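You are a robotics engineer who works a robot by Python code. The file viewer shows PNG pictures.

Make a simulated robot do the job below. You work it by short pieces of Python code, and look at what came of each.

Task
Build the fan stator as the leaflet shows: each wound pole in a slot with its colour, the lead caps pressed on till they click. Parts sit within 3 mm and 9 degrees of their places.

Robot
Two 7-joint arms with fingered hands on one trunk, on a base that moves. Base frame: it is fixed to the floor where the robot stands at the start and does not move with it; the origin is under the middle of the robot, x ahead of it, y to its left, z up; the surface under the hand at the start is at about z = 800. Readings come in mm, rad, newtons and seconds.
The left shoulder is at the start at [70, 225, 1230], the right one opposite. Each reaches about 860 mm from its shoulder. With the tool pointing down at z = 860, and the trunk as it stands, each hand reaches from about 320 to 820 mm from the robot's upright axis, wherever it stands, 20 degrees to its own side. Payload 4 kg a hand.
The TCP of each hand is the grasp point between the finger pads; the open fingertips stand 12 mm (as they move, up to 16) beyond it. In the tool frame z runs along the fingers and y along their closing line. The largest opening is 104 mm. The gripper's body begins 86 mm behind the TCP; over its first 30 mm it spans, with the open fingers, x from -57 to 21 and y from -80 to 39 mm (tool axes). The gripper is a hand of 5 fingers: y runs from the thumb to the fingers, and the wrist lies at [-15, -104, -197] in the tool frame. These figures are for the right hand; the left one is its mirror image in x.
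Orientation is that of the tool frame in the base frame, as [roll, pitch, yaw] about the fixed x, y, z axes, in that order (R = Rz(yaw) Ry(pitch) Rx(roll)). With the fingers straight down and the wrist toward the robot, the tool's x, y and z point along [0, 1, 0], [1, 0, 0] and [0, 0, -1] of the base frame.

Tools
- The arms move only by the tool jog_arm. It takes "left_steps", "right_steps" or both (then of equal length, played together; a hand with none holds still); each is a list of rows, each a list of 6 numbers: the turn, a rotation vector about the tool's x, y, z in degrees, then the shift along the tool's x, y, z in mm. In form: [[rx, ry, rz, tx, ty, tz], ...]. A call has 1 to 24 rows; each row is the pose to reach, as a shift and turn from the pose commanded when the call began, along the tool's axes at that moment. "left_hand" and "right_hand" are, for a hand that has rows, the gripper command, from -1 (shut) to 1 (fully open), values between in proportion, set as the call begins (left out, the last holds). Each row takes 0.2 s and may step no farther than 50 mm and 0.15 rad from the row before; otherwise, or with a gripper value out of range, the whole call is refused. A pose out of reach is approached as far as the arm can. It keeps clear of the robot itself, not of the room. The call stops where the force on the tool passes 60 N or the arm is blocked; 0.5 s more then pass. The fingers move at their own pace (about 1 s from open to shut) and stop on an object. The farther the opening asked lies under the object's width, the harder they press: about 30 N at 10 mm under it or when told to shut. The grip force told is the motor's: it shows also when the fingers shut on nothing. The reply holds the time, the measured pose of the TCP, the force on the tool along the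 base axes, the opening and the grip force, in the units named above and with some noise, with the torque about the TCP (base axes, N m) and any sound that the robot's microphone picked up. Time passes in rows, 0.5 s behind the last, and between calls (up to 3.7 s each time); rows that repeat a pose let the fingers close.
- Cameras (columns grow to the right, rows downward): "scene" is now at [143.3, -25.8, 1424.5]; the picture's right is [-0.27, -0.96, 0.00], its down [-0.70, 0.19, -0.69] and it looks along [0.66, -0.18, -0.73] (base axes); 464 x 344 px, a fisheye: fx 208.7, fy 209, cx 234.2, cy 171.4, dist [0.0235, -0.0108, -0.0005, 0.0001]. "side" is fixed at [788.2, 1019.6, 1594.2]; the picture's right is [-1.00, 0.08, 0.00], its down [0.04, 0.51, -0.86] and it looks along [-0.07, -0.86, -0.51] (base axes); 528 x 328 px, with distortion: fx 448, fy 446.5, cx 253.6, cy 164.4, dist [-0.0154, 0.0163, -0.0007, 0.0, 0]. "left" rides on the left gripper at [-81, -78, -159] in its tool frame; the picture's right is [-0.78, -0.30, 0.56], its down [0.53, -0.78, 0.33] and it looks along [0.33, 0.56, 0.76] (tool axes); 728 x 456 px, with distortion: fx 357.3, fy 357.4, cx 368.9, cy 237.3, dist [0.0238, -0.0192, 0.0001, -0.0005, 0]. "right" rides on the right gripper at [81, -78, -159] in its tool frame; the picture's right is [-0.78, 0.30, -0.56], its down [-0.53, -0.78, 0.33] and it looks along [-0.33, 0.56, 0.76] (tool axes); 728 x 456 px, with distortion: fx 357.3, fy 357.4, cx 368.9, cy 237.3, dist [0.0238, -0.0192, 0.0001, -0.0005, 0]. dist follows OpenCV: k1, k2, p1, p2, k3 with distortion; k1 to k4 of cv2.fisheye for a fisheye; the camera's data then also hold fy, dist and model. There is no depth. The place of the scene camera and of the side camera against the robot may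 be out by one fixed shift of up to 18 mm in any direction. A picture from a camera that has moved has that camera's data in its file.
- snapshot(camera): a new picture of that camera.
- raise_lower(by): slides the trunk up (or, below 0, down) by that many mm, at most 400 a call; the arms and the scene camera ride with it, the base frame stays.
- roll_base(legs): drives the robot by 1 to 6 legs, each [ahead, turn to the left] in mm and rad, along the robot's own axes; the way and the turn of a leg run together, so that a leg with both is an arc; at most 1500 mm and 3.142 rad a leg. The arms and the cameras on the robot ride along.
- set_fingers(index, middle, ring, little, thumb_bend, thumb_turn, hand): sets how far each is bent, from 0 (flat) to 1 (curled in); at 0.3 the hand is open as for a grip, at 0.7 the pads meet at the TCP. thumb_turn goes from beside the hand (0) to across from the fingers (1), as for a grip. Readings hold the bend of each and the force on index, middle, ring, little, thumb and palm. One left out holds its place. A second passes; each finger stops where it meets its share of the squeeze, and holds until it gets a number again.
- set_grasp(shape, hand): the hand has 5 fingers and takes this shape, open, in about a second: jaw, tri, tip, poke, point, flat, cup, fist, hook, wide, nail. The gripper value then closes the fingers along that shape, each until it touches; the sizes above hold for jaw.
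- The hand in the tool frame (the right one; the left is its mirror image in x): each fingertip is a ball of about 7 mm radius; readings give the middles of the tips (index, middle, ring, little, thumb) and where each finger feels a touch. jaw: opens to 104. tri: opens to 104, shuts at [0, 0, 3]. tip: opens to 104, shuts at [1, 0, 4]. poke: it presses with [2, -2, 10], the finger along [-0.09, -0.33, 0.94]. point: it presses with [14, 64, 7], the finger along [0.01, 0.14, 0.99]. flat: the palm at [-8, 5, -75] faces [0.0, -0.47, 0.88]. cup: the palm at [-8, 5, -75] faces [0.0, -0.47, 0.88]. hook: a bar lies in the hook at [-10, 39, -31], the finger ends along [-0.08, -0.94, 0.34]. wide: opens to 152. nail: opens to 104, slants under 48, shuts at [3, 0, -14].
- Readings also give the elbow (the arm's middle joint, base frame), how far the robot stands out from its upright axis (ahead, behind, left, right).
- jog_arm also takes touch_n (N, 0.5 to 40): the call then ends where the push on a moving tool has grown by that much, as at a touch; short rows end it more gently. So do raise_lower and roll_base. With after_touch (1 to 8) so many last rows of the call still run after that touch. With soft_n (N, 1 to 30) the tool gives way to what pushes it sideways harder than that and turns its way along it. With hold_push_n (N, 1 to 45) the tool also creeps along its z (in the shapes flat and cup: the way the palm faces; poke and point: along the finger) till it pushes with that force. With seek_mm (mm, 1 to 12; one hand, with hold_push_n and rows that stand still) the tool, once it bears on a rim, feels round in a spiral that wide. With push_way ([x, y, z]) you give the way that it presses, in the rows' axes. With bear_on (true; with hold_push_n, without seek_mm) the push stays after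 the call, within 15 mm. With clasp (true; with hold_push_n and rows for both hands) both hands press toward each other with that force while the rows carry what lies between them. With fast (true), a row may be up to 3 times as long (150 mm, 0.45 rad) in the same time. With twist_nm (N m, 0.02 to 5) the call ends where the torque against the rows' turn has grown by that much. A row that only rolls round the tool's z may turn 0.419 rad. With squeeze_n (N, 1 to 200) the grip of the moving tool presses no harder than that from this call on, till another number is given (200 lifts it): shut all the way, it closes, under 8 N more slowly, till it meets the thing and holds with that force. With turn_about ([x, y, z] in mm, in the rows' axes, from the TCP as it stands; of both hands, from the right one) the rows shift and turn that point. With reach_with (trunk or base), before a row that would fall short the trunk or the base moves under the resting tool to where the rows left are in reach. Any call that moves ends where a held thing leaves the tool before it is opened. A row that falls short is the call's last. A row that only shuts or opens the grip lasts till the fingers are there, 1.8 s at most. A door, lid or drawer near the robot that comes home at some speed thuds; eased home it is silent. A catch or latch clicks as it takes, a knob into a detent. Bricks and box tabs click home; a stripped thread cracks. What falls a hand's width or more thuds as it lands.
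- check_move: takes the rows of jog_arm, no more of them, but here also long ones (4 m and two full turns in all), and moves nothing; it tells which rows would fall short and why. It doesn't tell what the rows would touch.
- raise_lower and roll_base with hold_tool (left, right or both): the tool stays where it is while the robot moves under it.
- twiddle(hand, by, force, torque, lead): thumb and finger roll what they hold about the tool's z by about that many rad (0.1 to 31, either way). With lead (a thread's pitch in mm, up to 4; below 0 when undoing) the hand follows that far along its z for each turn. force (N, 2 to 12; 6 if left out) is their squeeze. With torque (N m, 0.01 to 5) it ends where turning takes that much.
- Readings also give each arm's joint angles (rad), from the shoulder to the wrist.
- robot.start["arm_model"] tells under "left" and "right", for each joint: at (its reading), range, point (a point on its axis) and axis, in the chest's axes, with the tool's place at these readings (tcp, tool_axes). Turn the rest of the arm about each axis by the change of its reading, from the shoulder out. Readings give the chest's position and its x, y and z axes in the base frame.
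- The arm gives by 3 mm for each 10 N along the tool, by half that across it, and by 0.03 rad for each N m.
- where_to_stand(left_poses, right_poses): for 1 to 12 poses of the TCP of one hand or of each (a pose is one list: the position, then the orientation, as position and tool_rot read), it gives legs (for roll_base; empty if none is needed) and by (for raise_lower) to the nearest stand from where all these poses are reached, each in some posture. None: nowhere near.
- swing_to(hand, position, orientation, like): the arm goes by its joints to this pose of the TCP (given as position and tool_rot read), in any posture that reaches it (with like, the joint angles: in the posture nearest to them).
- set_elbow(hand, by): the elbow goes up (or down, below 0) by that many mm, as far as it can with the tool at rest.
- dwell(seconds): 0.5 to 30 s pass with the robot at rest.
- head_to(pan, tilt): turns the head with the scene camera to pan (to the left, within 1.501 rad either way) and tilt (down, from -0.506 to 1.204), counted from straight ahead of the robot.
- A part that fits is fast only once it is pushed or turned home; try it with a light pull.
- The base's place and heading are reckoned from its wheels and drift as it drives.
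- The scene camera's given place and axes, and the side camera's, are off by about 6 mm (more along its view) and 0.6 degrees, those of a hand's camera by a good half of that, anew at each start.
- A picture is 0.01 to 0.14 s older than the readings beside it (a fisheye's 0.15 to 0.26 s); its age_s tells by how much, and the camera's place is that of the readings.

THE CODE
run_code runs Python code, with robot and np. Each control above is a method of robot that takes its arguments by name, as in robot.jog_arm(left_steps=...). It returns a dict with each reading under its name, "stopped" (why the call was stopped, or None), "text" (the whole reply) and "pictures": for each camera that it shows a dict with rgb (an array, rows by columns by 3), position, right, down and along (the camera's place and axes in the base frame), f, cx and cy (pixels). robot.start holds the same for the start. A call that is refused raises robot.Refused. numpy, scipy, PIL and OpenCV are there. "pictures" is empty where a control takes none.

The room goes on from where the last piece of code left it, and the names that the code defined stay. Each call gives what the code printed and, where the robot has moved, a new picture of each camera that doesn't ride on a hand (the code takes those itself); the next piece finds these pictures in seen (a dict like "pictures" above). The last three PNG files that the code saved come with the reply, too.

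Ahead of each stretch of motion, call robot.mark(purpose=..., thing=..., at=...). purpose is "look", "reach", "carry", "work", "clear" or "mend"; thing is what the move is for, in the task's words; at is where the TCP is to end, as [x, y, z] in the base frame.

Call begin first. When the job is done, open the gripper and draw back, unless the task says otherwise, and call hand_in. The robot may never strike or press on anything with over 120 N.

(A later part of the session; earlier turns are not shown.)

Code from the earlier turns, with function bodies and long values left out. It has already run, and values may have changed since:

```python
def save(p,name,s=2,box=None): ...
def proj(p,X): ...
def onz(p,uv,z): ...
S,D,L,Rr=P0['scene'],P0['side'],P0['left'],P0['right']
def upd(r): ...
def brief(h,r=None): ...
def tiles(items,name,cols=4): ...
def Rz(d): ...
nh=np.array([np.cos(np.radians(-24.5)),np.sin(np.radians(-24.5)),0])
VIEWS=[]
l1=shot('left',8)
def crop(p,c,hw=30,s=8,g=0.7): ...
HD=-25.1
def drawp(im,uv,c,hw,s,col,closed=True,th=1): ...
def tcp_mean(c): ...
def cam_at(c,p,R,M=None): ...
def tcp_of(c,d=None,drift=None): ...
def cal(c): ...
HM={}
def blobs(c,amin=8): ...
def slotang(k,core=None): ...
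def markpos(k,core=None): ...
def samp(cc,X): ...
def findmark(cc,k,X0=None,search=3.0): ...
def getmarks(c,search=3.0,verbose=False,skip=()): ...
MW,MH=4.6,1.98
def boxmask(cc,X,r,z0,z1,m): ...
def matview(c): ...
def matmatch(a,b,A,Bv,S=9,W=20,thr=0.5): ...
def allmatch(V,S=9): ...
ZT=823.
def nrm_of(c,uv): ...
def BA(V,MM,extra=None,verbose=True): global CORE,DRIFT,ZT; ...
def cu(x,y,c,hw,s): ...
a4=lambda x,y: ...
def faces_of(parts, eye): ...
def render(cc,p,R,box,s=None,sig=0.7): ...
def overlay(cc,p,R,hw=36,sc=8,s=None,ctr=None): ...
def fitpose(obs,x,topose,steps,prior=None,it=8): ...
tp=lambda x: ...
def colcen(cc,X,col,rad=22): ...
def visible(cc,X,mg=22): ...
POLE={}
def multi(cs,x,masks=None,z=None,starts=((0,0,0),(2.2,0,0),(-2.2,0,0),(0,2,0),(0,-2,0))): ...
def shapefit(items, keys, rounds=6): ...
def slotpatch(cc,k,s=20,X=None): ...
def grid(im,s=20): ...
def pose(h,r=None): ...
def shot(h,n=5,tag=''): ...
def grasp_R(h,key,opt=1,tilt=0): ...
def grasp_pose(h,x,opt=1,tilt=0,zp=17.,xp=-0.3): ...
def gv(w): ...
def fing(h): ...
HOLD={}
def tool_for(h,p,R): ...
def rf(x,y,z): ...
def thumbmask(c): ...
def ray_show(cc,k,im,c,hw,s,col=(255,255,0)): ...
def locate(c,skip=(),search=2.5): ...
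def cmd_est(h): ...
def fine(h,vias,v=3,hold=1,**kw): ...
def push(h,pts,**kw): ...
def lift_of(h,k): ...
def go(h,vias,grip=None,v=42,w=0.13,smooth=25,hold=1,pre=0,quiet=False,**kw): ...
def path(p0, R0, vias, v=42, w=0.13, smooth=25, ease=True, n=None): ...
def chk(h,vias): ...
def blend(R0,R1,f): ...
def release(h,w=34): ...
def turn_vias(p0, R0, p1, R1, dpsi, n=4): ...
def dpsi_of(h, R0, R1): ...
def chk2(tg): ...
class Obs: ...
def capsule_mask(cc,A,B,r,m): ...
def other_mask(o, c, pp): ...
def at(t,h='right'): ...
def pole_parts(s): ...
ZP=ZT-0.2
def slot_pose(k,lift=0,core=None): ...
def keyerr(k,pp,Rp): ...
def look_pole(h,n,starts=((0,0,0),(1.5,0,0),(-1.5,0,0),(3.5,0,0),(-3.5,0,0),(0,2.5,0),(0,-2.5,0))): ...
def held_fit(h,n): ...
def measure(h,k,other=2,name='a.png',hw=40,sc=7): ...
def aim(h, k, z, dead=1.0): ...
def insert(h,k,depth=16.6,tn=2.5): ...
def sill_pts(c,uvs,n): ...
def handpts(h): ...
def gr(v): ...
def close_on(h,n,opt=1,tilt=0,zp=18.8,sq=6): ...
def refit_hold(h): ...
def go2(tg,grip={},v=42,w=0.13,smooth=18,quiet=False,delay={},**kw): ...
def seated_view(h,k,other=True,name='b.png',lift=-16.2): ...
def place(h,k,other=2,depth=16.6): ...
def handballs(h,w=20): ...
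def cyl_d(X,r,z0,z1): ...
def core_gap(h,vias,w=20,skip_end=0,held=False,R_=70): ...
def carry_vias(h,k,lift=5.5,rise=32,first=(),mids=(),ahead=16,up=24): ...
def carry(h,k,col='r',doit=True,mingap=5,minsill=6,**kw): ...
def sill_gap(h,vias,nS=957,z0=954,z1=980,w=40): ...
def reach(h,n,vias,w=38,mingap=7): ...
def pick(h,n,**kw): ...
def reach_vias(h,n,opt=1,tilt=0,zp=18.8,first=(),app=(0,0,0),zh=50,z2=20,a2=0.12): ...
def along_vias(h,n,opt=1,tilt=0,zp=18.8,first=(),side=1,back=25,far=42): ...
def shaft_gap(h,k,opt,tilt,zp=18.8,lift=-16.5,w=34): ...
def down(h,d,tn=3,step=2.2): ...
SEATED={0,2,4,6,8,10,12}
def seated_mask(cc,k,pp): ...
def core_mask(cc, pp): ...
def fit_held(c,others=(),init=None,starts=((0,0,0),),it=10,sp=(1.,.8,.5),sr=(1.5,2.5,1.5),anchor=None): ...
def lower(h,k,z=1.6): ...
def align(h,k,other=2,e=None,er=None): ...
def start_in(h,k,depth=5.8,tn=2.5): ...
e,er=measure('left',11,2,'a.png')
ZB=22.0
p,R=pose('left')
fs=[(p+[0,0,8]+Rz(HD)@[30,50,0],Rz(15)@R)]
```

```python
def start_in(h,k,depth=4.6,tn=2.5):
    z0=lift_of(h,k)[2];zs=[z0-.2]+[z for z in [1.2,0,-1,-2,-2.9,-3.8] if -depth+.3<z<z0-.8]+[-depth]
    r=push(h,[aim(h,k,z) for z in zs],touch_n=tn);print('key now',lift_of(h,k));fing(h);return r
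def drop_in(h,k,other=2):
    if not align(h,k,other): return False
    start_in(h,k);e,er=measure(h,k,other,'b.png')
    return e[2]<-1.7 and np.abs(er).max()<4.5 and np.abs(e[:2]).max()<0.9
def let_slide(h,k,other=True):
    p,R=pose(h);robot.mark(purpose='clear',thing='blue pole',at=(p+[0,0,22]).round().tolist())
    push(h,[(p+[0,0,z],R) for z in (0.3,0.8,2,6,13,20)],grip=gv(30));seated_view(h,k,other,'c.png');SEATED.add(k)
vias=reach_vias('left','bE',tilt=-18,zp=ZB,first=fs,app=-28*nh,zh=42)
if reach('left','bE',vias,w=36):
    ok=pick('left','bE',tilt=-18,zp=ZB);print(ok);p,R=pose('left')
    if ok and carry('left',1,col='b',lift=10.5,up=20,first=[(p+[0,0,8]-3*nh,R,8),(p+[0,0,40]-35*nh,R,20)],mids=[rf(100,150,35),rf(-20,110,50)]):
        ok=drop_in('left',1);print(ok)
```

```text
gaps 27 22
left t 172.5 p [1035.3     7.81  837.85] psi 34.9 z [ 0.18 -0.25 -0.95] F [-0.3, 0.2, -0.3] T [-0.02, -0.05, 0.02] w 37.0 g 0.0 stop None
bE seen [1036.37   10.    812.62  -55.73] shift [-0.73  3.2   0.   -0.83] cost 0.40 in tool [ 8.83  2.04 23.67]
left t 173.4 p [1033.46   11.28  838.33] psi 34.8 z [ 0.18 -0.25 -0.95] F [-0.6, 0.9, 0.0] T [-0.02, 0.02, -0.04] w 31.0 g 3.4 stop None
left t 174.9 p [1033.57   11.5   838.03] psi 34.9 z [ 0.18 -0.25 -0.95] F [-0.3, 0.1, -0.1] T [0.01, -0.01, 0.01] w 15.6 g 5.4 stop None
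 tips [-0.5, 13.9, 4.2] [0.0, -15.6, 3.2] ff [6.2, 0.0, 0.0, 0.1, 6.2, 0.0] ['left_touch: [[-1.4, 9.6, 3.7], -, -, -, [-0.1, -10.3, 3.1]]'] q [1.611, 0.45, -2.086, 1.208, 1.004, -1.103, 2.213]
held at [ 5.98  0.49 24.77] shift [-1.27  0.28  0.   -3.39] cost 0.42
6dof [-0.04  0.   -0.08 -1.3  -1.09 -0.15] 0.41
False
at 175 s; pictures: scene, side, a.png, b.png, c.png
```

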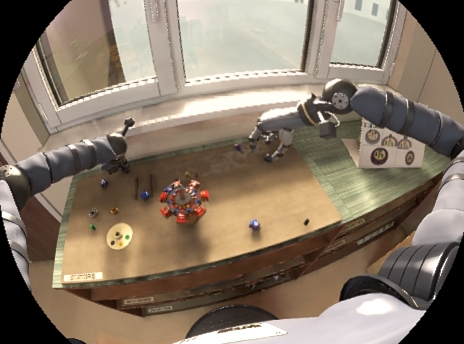

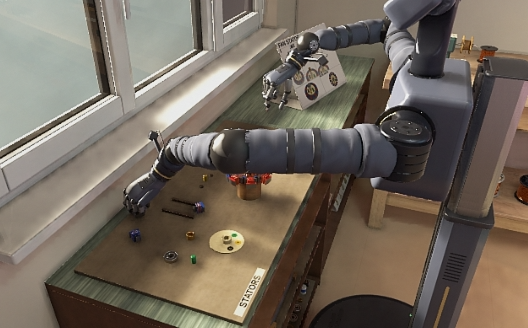

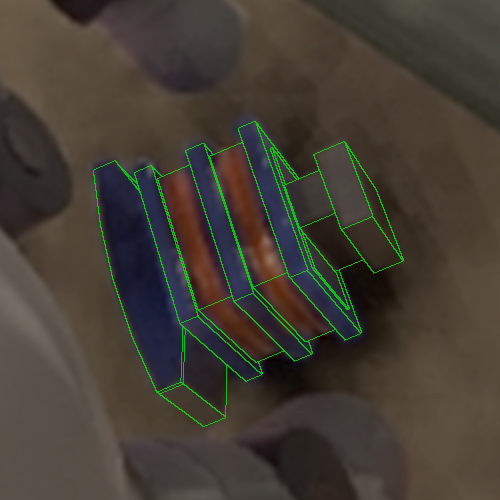

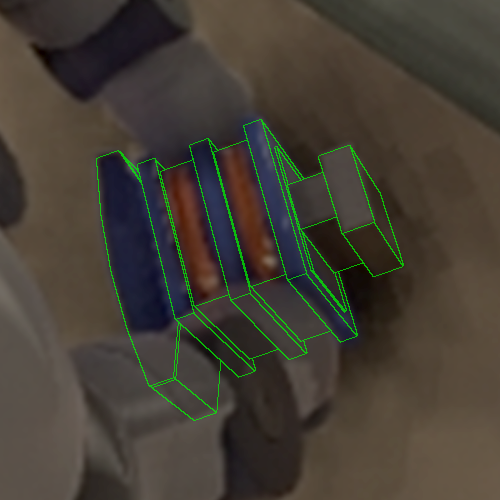

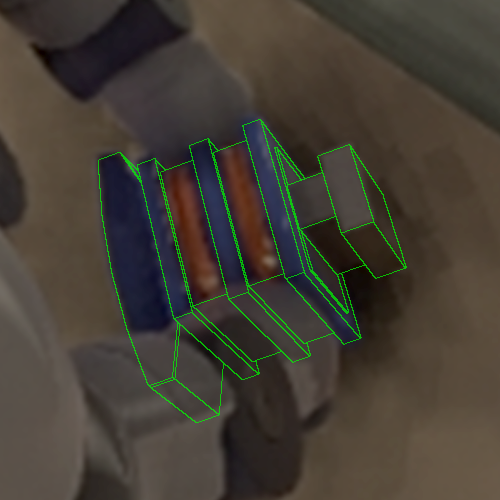

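```python
p,R=pose('left')
if carry('left',1,col='b',lift=10.5,up=20,first=[(p+[0,0,8]-3*nh,R,8),(p+[0,0,40]-35*nh,R,20)],mids=[rf(100,150,35),rf(-20,110,50)]):
    ok=drop_in('left',1);print(ok)
    if ok: let_slide('left',1)
```

```text
gaps 20 30
left t 178.6 p [696.85 -29.45 927.03] psi 31.0 z [ 0.17 -0.24 -0.96] F [0.0, 0.8, -0.2] T [0.02, 0.01, -0.03] w 15.1 g 5.6 stop None
 tips [-0.5, 13.9, 4.2] [-1.1, -16.0, 2.5] ff [5.8, 0.0, 0.0, 0.0, 5.8, 0.1] ['left_touch: [[-0.8, 8.8, 4.2], -, -, -, [-1.6, -9.8, 3.4]]'] q [1.808, 0.26, -1.916, 2.204, 1.185, -1.81, 3.004]
 1 view: key err [ 2.35  2.42 11.76] rot [ 0.33 -1.16  3.53] in hand [ 0.69 -0.28 -0.5   0.52 -0.87  3.35] cost 0.68 (12, 0.17)
 2 views: key err [ 2.38  2.5  12.01] rot [ 0.83 -0.86  3.53] (9, 0.13)
left t 179.9 p [694.74 -28.13 916.78] psi 28.1 z [ 0.16 -0.25 -0.96] F [0.5, 0.5, -0.5] T [0.01, -0.01, 0.0] w 15.1 g 5.8 stop None
 1 view: key err [-0.01  0.16  2.22] rot [ 0.   -2.18  0.83] in hand [ 0.78 -0.51 -0.21  0.3  -1.97  3.6 ] cost 0.74 (12, 0.16)
 2 views: key err [-0.22  0.57  1.85] rot [ 1.02 -1.54  0.45] (10, 0.11)
left t 181.5 p [693.78 -28.49 910.95] psi 28.1 z [ 0.16 -0.24 -0.96] F [0.3, -0.1, 0.6] T [0.0, 0.04, 0.02] w 15.0 g 5.8 stop None
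key now [ 0.03 -0.87 -5.54]
 tips [-0.5, 13.9, 4.2] [-1.1, -16.0, 2.5] ff [6.1, 0.0, 0.0, 0.0, 7.7, 0.1] ['left_touch: [[-0.4, 9.3, 4.1], -, -, -, [-0.2, -10.6, 5.2]]'] q [1.78, 0.258, -1.951, 2.217, 1.127, -1.789, 2.983]
 1 view: key err [ 0.27 -0.44 -3.54] rot [ 0.34 -1.84  0.91] in hand [ 0.88 -0.26 -0.08  0.39 -2.29  3.68] cost 0.85 (12, 0.18)
 2 views: key err [ 0.12 -0.06 -3.98] rot [ 1.   -1.54  0.91] (10, 0.13)
True
left t 183.9 p [693.78 -27.58 929.68] psi 28.1 z [ 0.15 -0.23 -0.96] F [0.0, -0.8, -0.8] T [-0.02, 0.01, 0.05] w 32.0 g 0.0 stop None
at 184 s; pictures: scene, side, a.png, b.png, c.png
```

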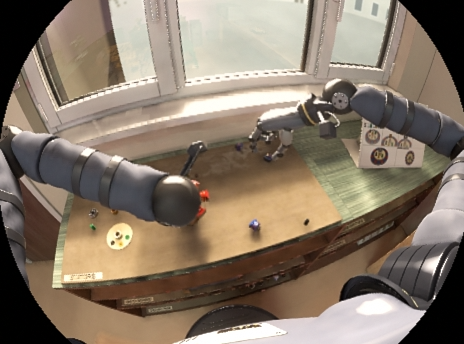

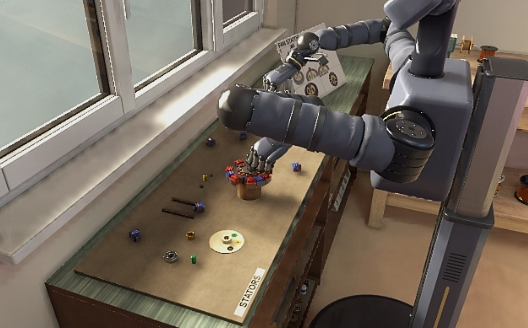

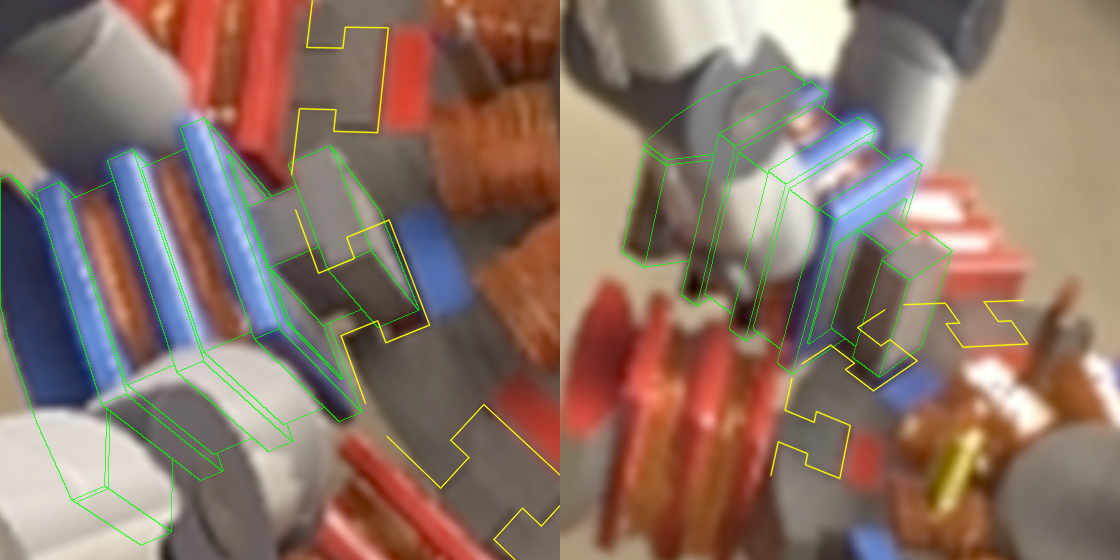

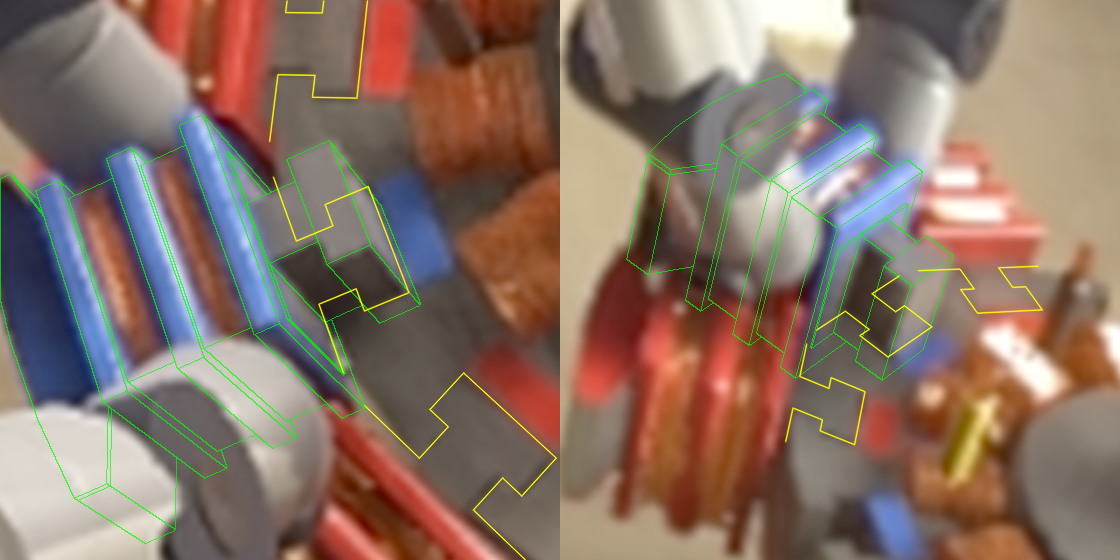

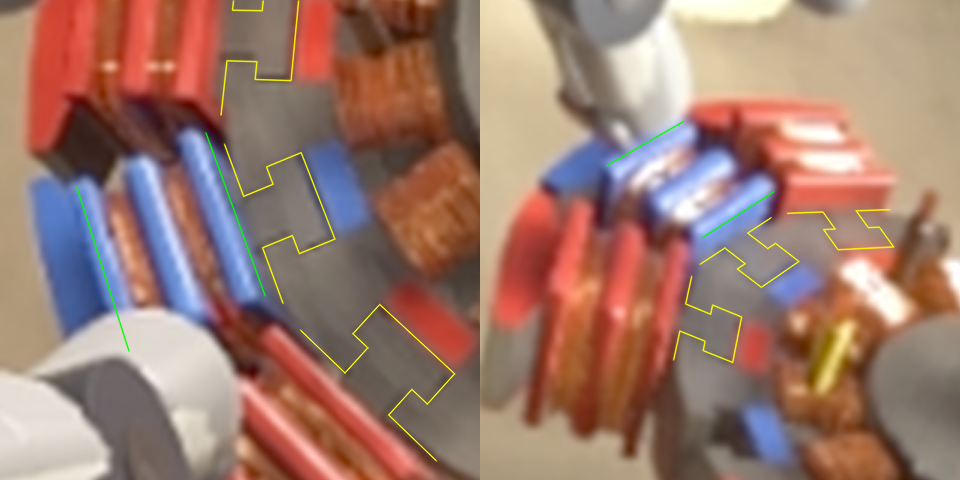

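```python
o=[c for c in VIEWS if c['h']=='right' and 'fit' in c][-1]
x,cs=multi([cal(o),cal(L)],POLE['bF'],z=ZP,starts=[(a,b,c_) for a in(-3,0,3) for b in (-3,0,3) for c_ in (-15,0)]);print(x,cs)
tiles([overlay(cal(v),*tp(x),22,8) for v in (o,L,l1)],'a.png');POLE['bF']=x
p,R=pose('left');fs=[(p+[0,0,12]+Rz(HD)@[0,45,0],R)]
for tl in (5,0,-4,-8):
    vias=reach_vias('left','bF',opt=-1,tilt=tl,zp=ZB,first=fs,app=-25*nh,zh=42);print(tl,chk('left',vias),'sill',sill_gap('left',vias),'shaft',shaft_gap('left',3,-1,tl,ZB,-4.6))
```

```text
[1020.48  124.84  812.62  124.03] 0.29804597425379137
5 every row is in reach sill 43 shaft 1
0 every row is in reach sill 29 shaft 6
-4 every row is in reach sill 17 shaft 11
-8 every row is in reach sill 6 shaft 15
at 184 s; pictures: scene, side, a.png
```

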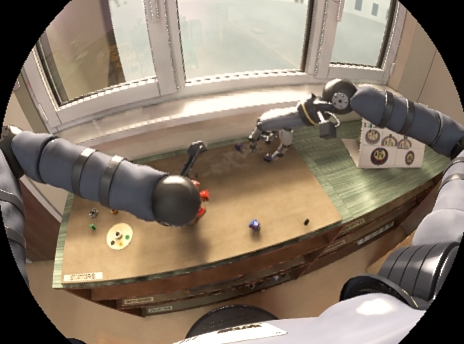

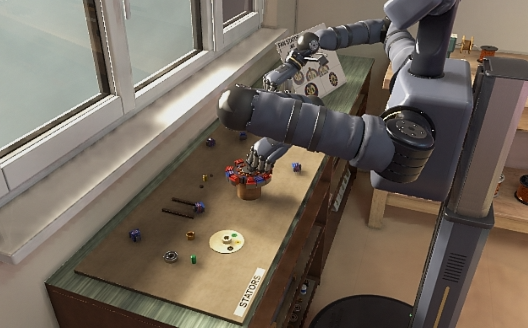

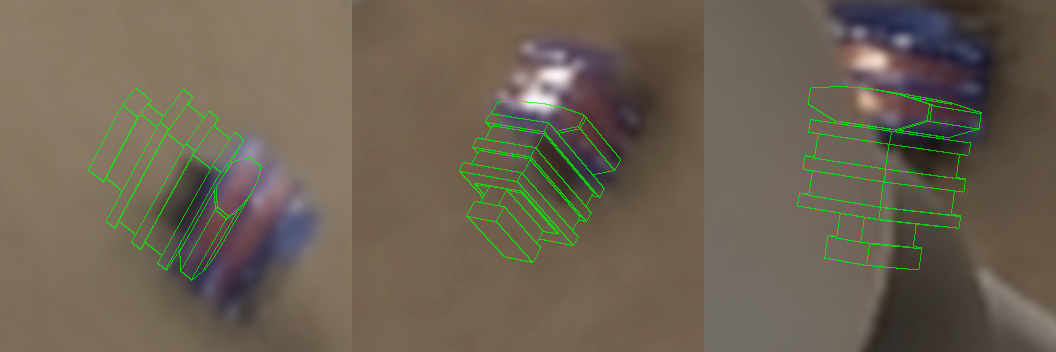

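```python
X=onz(cal(o),colcen(cal(o),np.array([1027,108,830.]),'b',25),ZT+17);print(X)
x,cs=multi([cal(o),cal(L),cal(l1)],np.r_[X[:2],ZP,115],masks=[None,None,HM['left']&(np.arange(728)[None]<352)],z=ZP,starts=[(a,b,c_) for a in(-2,2) for b in (-2,2) for c_ in (-10,5)]);print(x,cs)
tiles([overlay(cal(v),*tp(x),22,8) for v in (o,L,l1)],'b.png');POLE['bF']=x
for tl in (0,-4,-7):
    vias=reach_vias('left','bF',opt=-1,tilt=tl,zp=ZB,first=fs,app=-25*nh,zh=42);print(tl,'sill',sill_gap('left',vias))
```

```text
[1023.93  106.27  829.82]
[1026.19  110.28  812.62  122.41] 0.3442984302467755
0 sill 21
-4 sill 10
-7 sill 1
at 184 s; pictures: b.png
```

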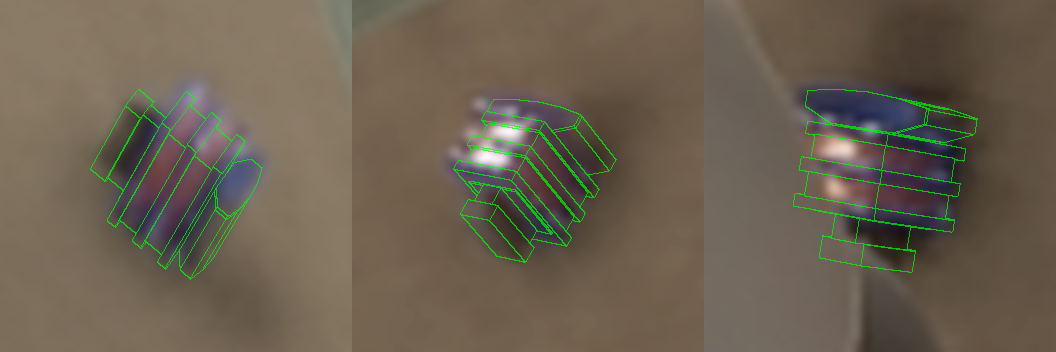

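```python
vias=reach_vias('left','bF',opt=-1,tilt=-3,zp=ZB,first=fs,app=-22*nh,zh=42)
if reach('left','bF',vias,w=40):
    if np.abs(POLE['bF'][:2]-x[:2]).max()<5:
        ok=pick('left','bF',opt=-1,tilt=-3,zp=ZB);print(ok)
```

```text
gaps 27 13
left t 187.0 p [1026.33  109.5   836.25] psi 32.3 z [-0.03  0.04 -1.  ] F [1.0, -0.1, 0.0] T [0.0, 0.02, 0.01] w 40.7 g 0.1 stop None
bF seen [1027.52  111.57  812.62  122.71] shift [1.34 1.29 0.   0.3 ] cost 0.63 in tool [-0.05  2.2  23.65]
left t 187.9 p [1029.18  110.88  839.01] psi 32.3 z [-0.03  0.04 -1.  ] F [0.0, -0.1, -0.1] T [0.04, -0.02, -0.02] w 29.1 g 0.0 stop None
left t 189.2 p [1028.97  110.8   839.13] psi 32.3 z [-0.03  0.04 -1.  ] F [-0.5, 0.5, 0.1] T [0.01, -0.01, 0.01] w 14.5 g 6.3 stop None
 tips [0.3, 13.2, 4.5] [0.3, -17.3, 3.3] ff [5.3, 0.0, 0.1, 0.0, 5.4, 0.0] ['left_touch: [[-0.2, 8.2, 4.5], -, -, -, [0.0, -10.5, 3.9]]'] q [1.662, 0.538, -2.129, 1.187, 1.176, -1.258, 1.808]
held at [ 0.43 -0.2  26.56] shift [ 0.3   0.51  0.   -1.16] cost 0.67
6dof [-0.04  0.22  0.07  2.07  1.96  0.89] 0.65
True
at 189 s; pictures: scene, side, a.png, b.png, c.png
```

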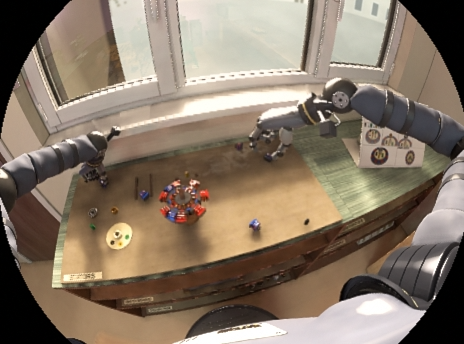

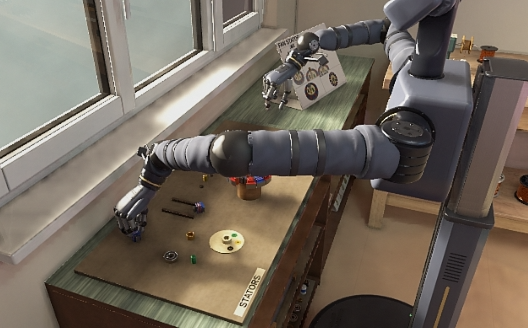

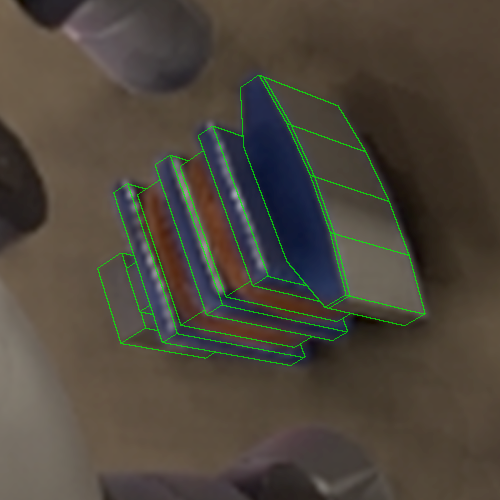

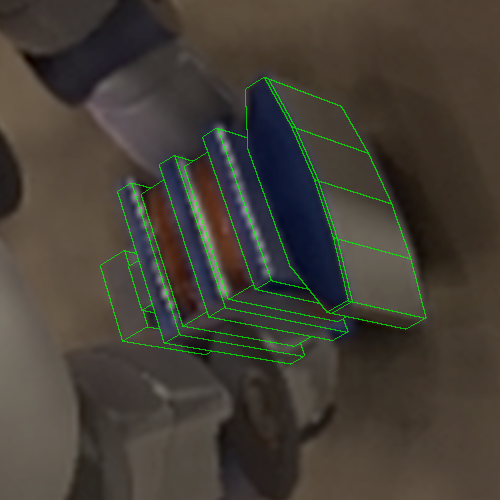

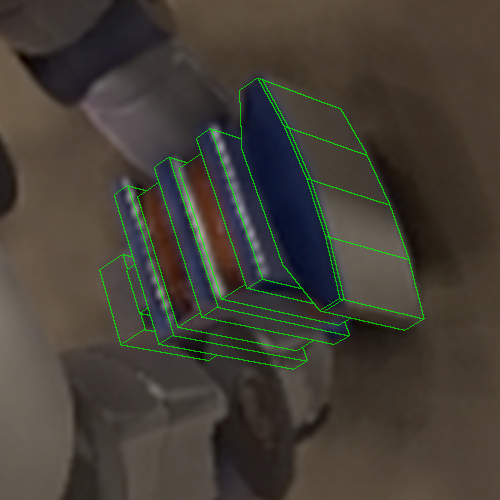

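```python
p,R=pose('left')
if carry('left',3,col='b',lift=10.5,up=22,first=[(p+[0,0,12],R,10),(p+[0,0,45]-25*nh,R,22)],mids=[rf(50,180,45),rf(-62,80,60)]):
    e,er=measure('left',3);save(VIEWS[-2],'b.png',3,(200,150,560,456));print(VIEWS[-2].get('marks',{}).keys())
```

```text
gaps 23 14
left t 195.3 p [667.16 -68.27 927.46] psi -102.2 z [ 0.07 -0.04 -1.  ] F [-0.5, 0.1, -0.4] T [0.0, 0.01, 0.02] w 14.6 g 6.2 stop None
 tips [0.3, 13.2, 4.5] [-0.2, -16.1, 2.7] ff [5.2, 0.1, 0.0, 0.0, 5.3, 0.1] ['left_touch: [[0.1, 9.3, 4.5], -, -, -, [0.0, -10.4, 3.1]]'] q [1.979, 0.588, -2.131, 2.145, 1.433, -0.469, 0.258]
 1 view: key err [-0.15  0.3  11.38] rot [-0.53 -0.31 -0.71] in hand [-0.83  0.04  0.78 -0.78 -0.45 -0.54] cost 0.46 (5, 0.23)
 2 views: key err [-0.25  0.36 11.8 ] rot [-0.9  -0.89 -0.91] (8, 0.11)
dict_keys([0, 1, 5, 6, 13])
at 195 s; pictures: scene, side, a.png, b.png
```

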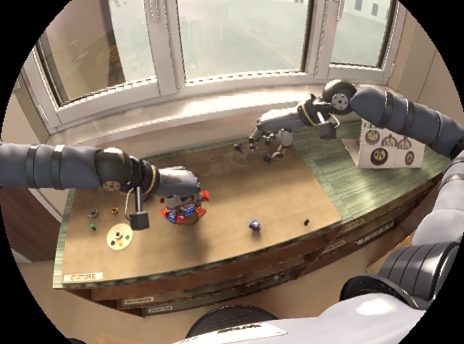

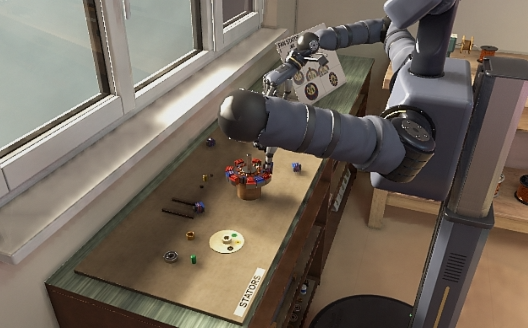

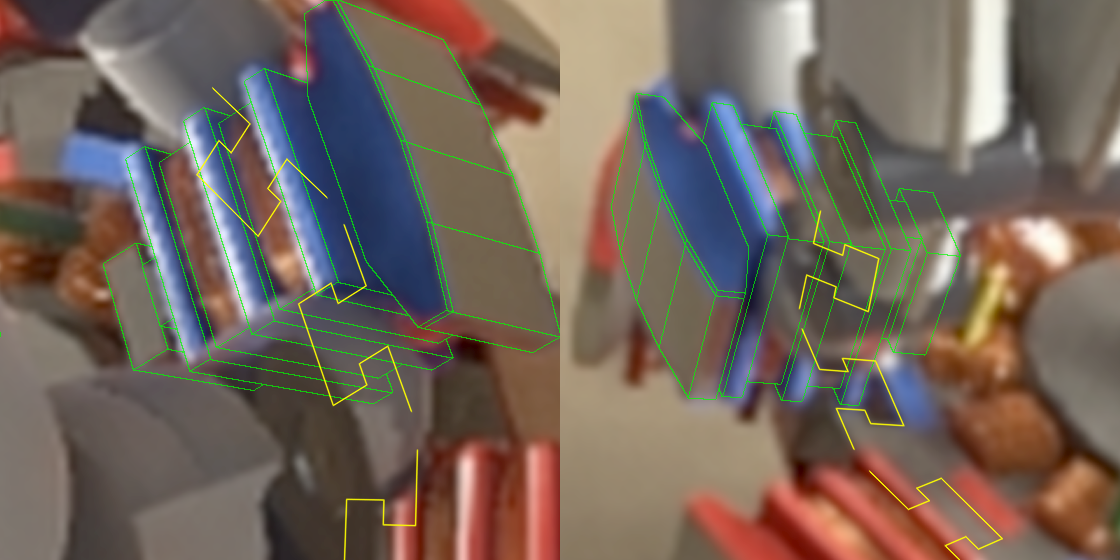

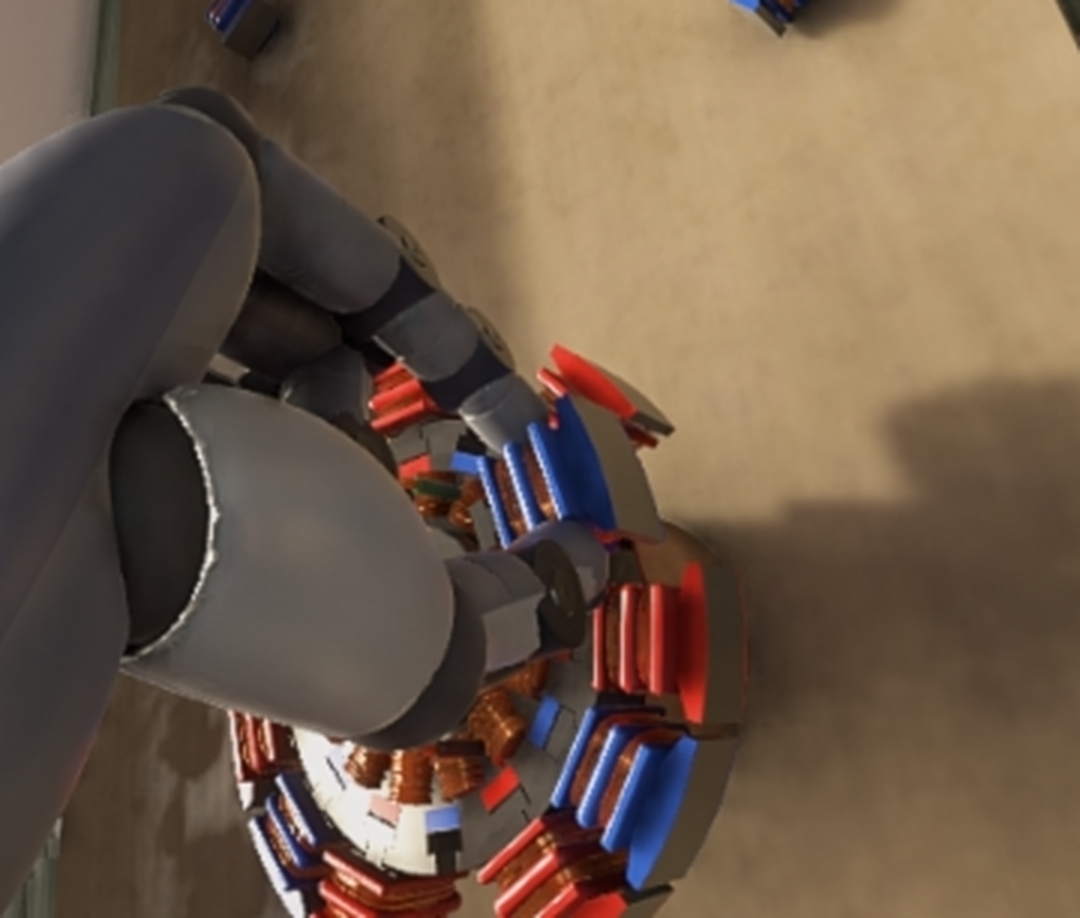

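```python
lower('left',3);ok=drop_in('left',3);print(ok)
if ok: let_slide('left',3)
```

```text
left t 196.5 p [666.99 -69.53 916.74] psi -101.7 z [ 0.07 -0.04 -1.  ] F [0.3, 0.3, -0.9] T [-0.01, -0.01, 0.0] w 14.6 g 6.1 stop None
 1 view: key err [ 0.4  -0.36  0.53] rot [-0.31 -1.35 -0.12] in hand [-1.    0.18  0.86 -0.56 -1.45 -0.46] cost 0.41 (3, 0.21)
 2 views: key err [ 0.25 -0.34  0.98] rot [-0.69 -1.88 -0.4 ] (7, 0.11)
left t 197.2 p [666.64 -69.37 916.7 ] psi -101.6 z [ 0.06 -0.04 -1.  ] F [0.0, -0.4, -0.7] T [-0.01, 0.01, 0.03] w 14.6 g 6.2 stop None
 1 view: key err [ 0.41 -0.94  0.6 ] rot [-0.45 -1.02 -0.06] in hand [-0.89  0.08  0.67 -0.57 -1.77 -0.49] cost 0.40 (3, 0.18)
 2 views: key err [-0.07 -0.73  1.35] rot [-1.09 -0.94 -0.39] (7, 0.11)
left t 199.1 p [667.36 -68.17 911.44] psi -101.6 z [ 0.06 -0.04 -1.  ] F [-0.2, 0.1, 0.9] T [0.02, 0.03, -0.01] w 14.9 g 6.0 stop None
key now [ 0.65 -0.01 -4.07]
 tips [0.3, 13.2, 4.5] [-0.2, -16.1, 2.7] ff [5.5, 0.0, 0.1, 0.0, 6.4, 0.0] ['left_touch: [[-0.6, 8.1, 4.1], -, -, -, [-0.7, -12.2, 4.4]]'] q [1.955, 0.579, -2.154, 2.135, 1.386, -0.443, 0.295]
 1 view: key err [ 0.58 -0.1  -4.82] rot [-0.82 -1.39 -0.1 ] in hand [-0.83 -0.08  0.49 -0.91 -2.18 -0.45] cost 0.39 (4, 0.16)
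 2 views: key err [ 0.03  0.49 -3.95] rot [-0.51 -1.38 -0.01] (7, 0.13)
True
left t 201.6 p [667.4  -68.13 931.61] psi -101.6 z [ 0.06 -0.04 -1.  ] F [0.6, -0.3, -0.5] T [0.0, 0.0, 0.0] w 29.5 g 0.2 stop None
at 202 s; pictures: scene, side, a.png, b.png, c.png
```

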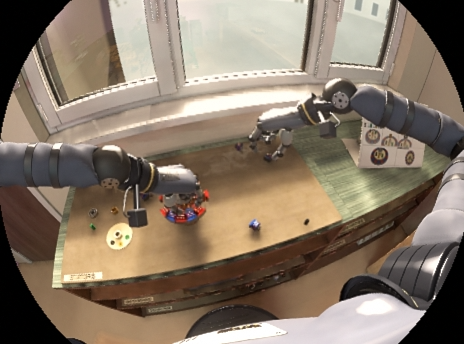

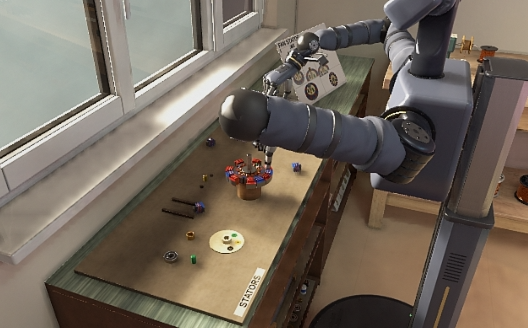

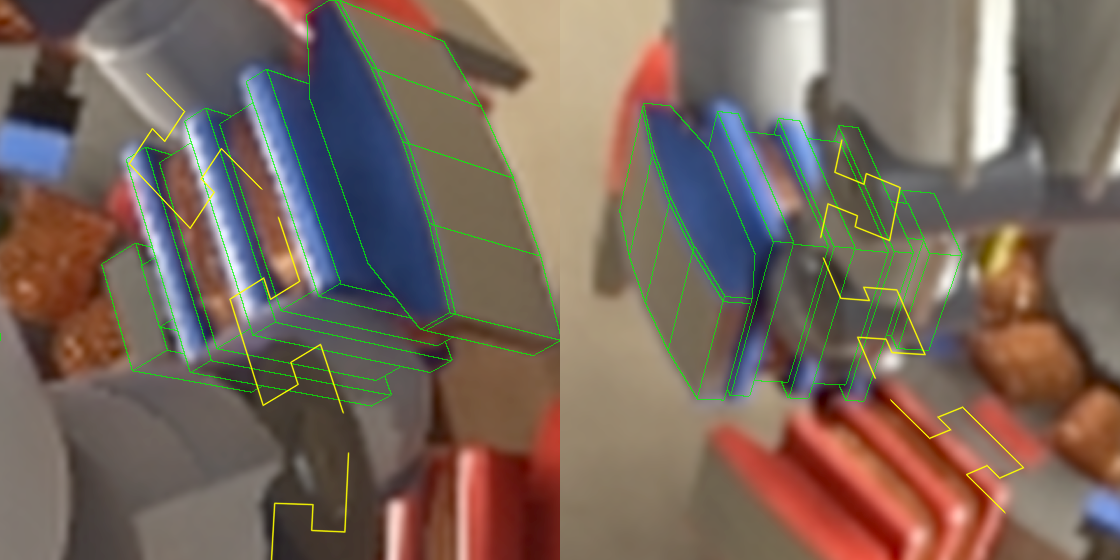

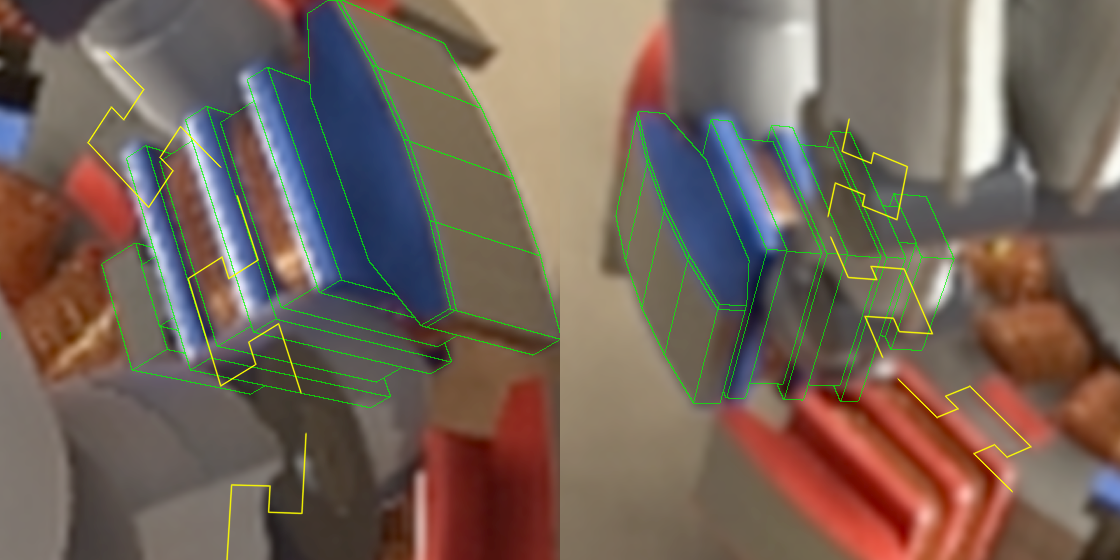

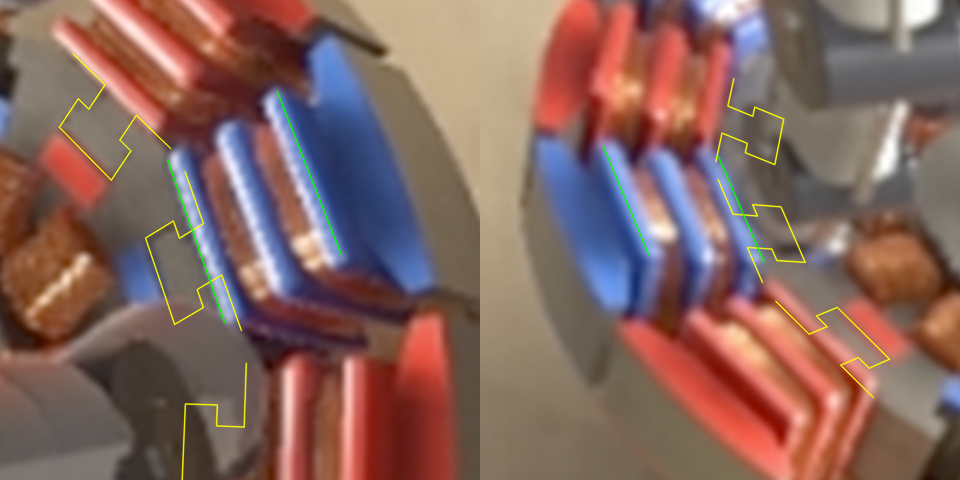

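```python
p,R=pose('left');fs=[(rf(-68,40,52),Rz(3)@R),(rf(-20,105,52),Rz(10)@R)]
vias=reach_vias('left','bD',opt=-1,tilt=-8,zp=ZB,first=fs,zh=45);x=POLE['bD'].copy()
if reach('left','bD',vias,w=40) and np.abs(POLE['bD'][:2]-x[:2]).max()<5:
    ok=pick('left','bD',opt=-1,tilt=-8,zp=ZB-.3);print(ok);p,R=pose('left')
    if ok and carry('left',5,col='b',lift=10.5,up=24,mids=[rf(30,115,50),rf(-55,50,78),rf(-70,-30,72)]): measure('left',5)
```

```text
gaps 24 126
left t 204.5 p [867.21   1.72 837.21] psi -71.3 z [ 0.13  0.05 -0.99] F [0.7, -0.5, 0.2] T [0.02, 0.0, 0.0] w 38.2 g 0.1 stop None
bD seen [870.47   1.79 812.62  18.68] shift [2.51 0.81 0.   0.42] cost 0.41 in tool [-0.27  1.17 24.78]
left t 205.4 p [871.04   1.44 838.88] psi -71.3 z [ 0.13  0.05 -0.99] F [-0.4, -0.2, -0.3] T [0.0, -0.01, -0.06] w 27.0 g 0.2 stop None
left t 206.9 p [871.13   1.4  838.67] psi -71.3 z [ 0.13  0.05 -0.99] F [0.3, -0.3, 0.1] T [0.02, 0.0, -0.02] w 11.9 g 6.5 stop None
 tips [-0.8, 12.8, 5.5] [-0.5, -16.2, 2.9] ff [7.4, 0.0, 0.0, 0.0, 7.3, 0.0] ['left_touch: [[-1.4, 9.1, 5.8], -, -, -, [-0.7, -10.9, 3.3]]'] q [1.738, 0.757, -2.155, 1.759, 1.19, -0.503, 0.412]
held at [-3.11  0.33 25.86] shift [ 1.09 -0.39  0.   -2.05] cost 0.42
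6dof [ 0.   -0.05  0.15  1.38 -0.87  0.72] 0.41
True
gaps 25 123
left t 210.7 p [ 676.46 -112.79  925.79] psi -49.3 z [ 0.11  0.07 -0.99] F [0.3, 0.6, -0.8] T [0.0, 0.01, -0.01] w 11.9 g 5.7 stop None
 tips [-0.8, 12.8, 5.5] [-0.5, -16.2, 2.9] ff [6.9, 0.1, 0.1, 0.1, 6.9, 0.1] ['left_touch: [[-0.6, 8.5, 5.0], -, -, -, [0.0, -9.8, 2.7]]'] q [1.859, 0.279, -1.934, 2.117, 0.949, -1.236, 1.569]
few marks [0]
 1 view: key err [-2.35  3.18 10.27] rot [-1.1   1.29 -0.95] in hand [-0.84  0.65  0.65 -0.87  1.59 -0.66] cost 0.49 (5, 0.18)
at 211 s; pictures: scene, side, b.png, c.png, a.png
```

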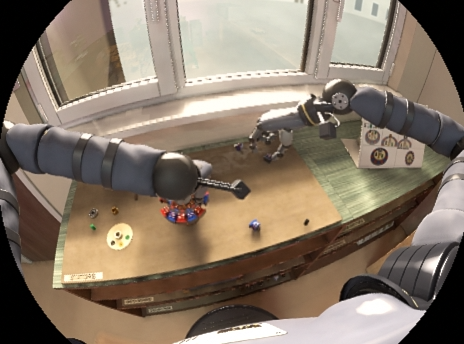

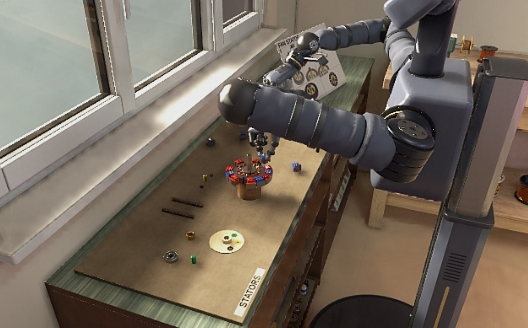

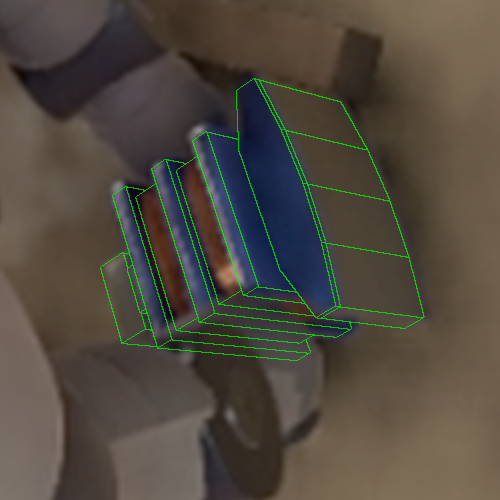

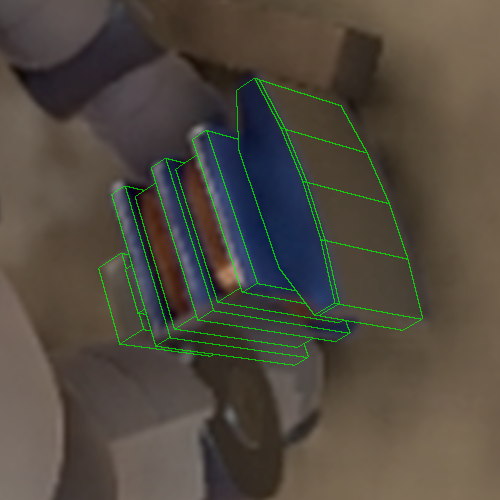

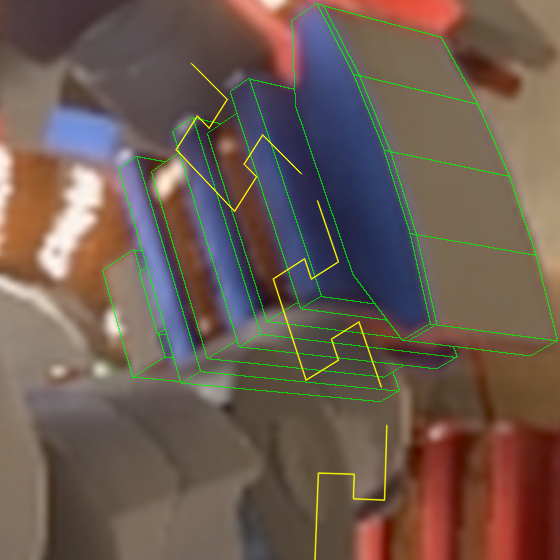

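```python
o=VIEWS[-1];c=VIEWS[-2];prev=[v for v in VIEWS if v['h']=='right' and 'fit' in v]
print([tcp_of(v)[0].round(1).tolist() for v in prev[-5:]],list(c['marks']))
p,R=tcp_of(c);t,Q=HOLD['left'];pp,Rp=p+R@t,R@Q
o['tm']=tcp_of(prev[-1]);o['d']=np.zeros(6)
def allover(v,hw=75,sc=5):
    cc=cal(v);ct=proj(cc,pp+Rp@[10,0,5]).round();im=crop(cc,ct,hw,sc)
    for j in SEATED:
        ps,Rs=slot_pose(j,-16.2)
        for x_ in (7.36,-7.36): drawp(im,proj(cc,ps+np.array([[x_,-9.1,25],[x_,9.1,25]])@Rs.T),ct,hw,sc,(255,255,0),False)
    for x_ in (7.36,-7.36): drawp(im,proj(cc,pp+np.array([[x_,-9.1,25],[x_,9.1,25]])@Rp.T),ct,hw,sc,(0,255,0),False)
    for j in range(14): drawp(im,proj(cc,markpos(j)+np.array([[-MH,-MW,0],[-MH,MW,0],[MH,MW,0],[MH,-MW,0]])@Rz(slotang(j)).T),ct,hw,sc,(0,255,255))
    return im
tiles([allover(c),allover(o)],'a.png')
```

```text
[[626.6, -280.1, 1004.8], [626.6, -280.1, 1004.8], [626.6, -280.1, 1004.6], [626.5, -280.1, 1004.7], [626.6, -280.1, 1004.7]] [0, 1, 2, 7, 8]
at 211 s; pictures: a.png
```

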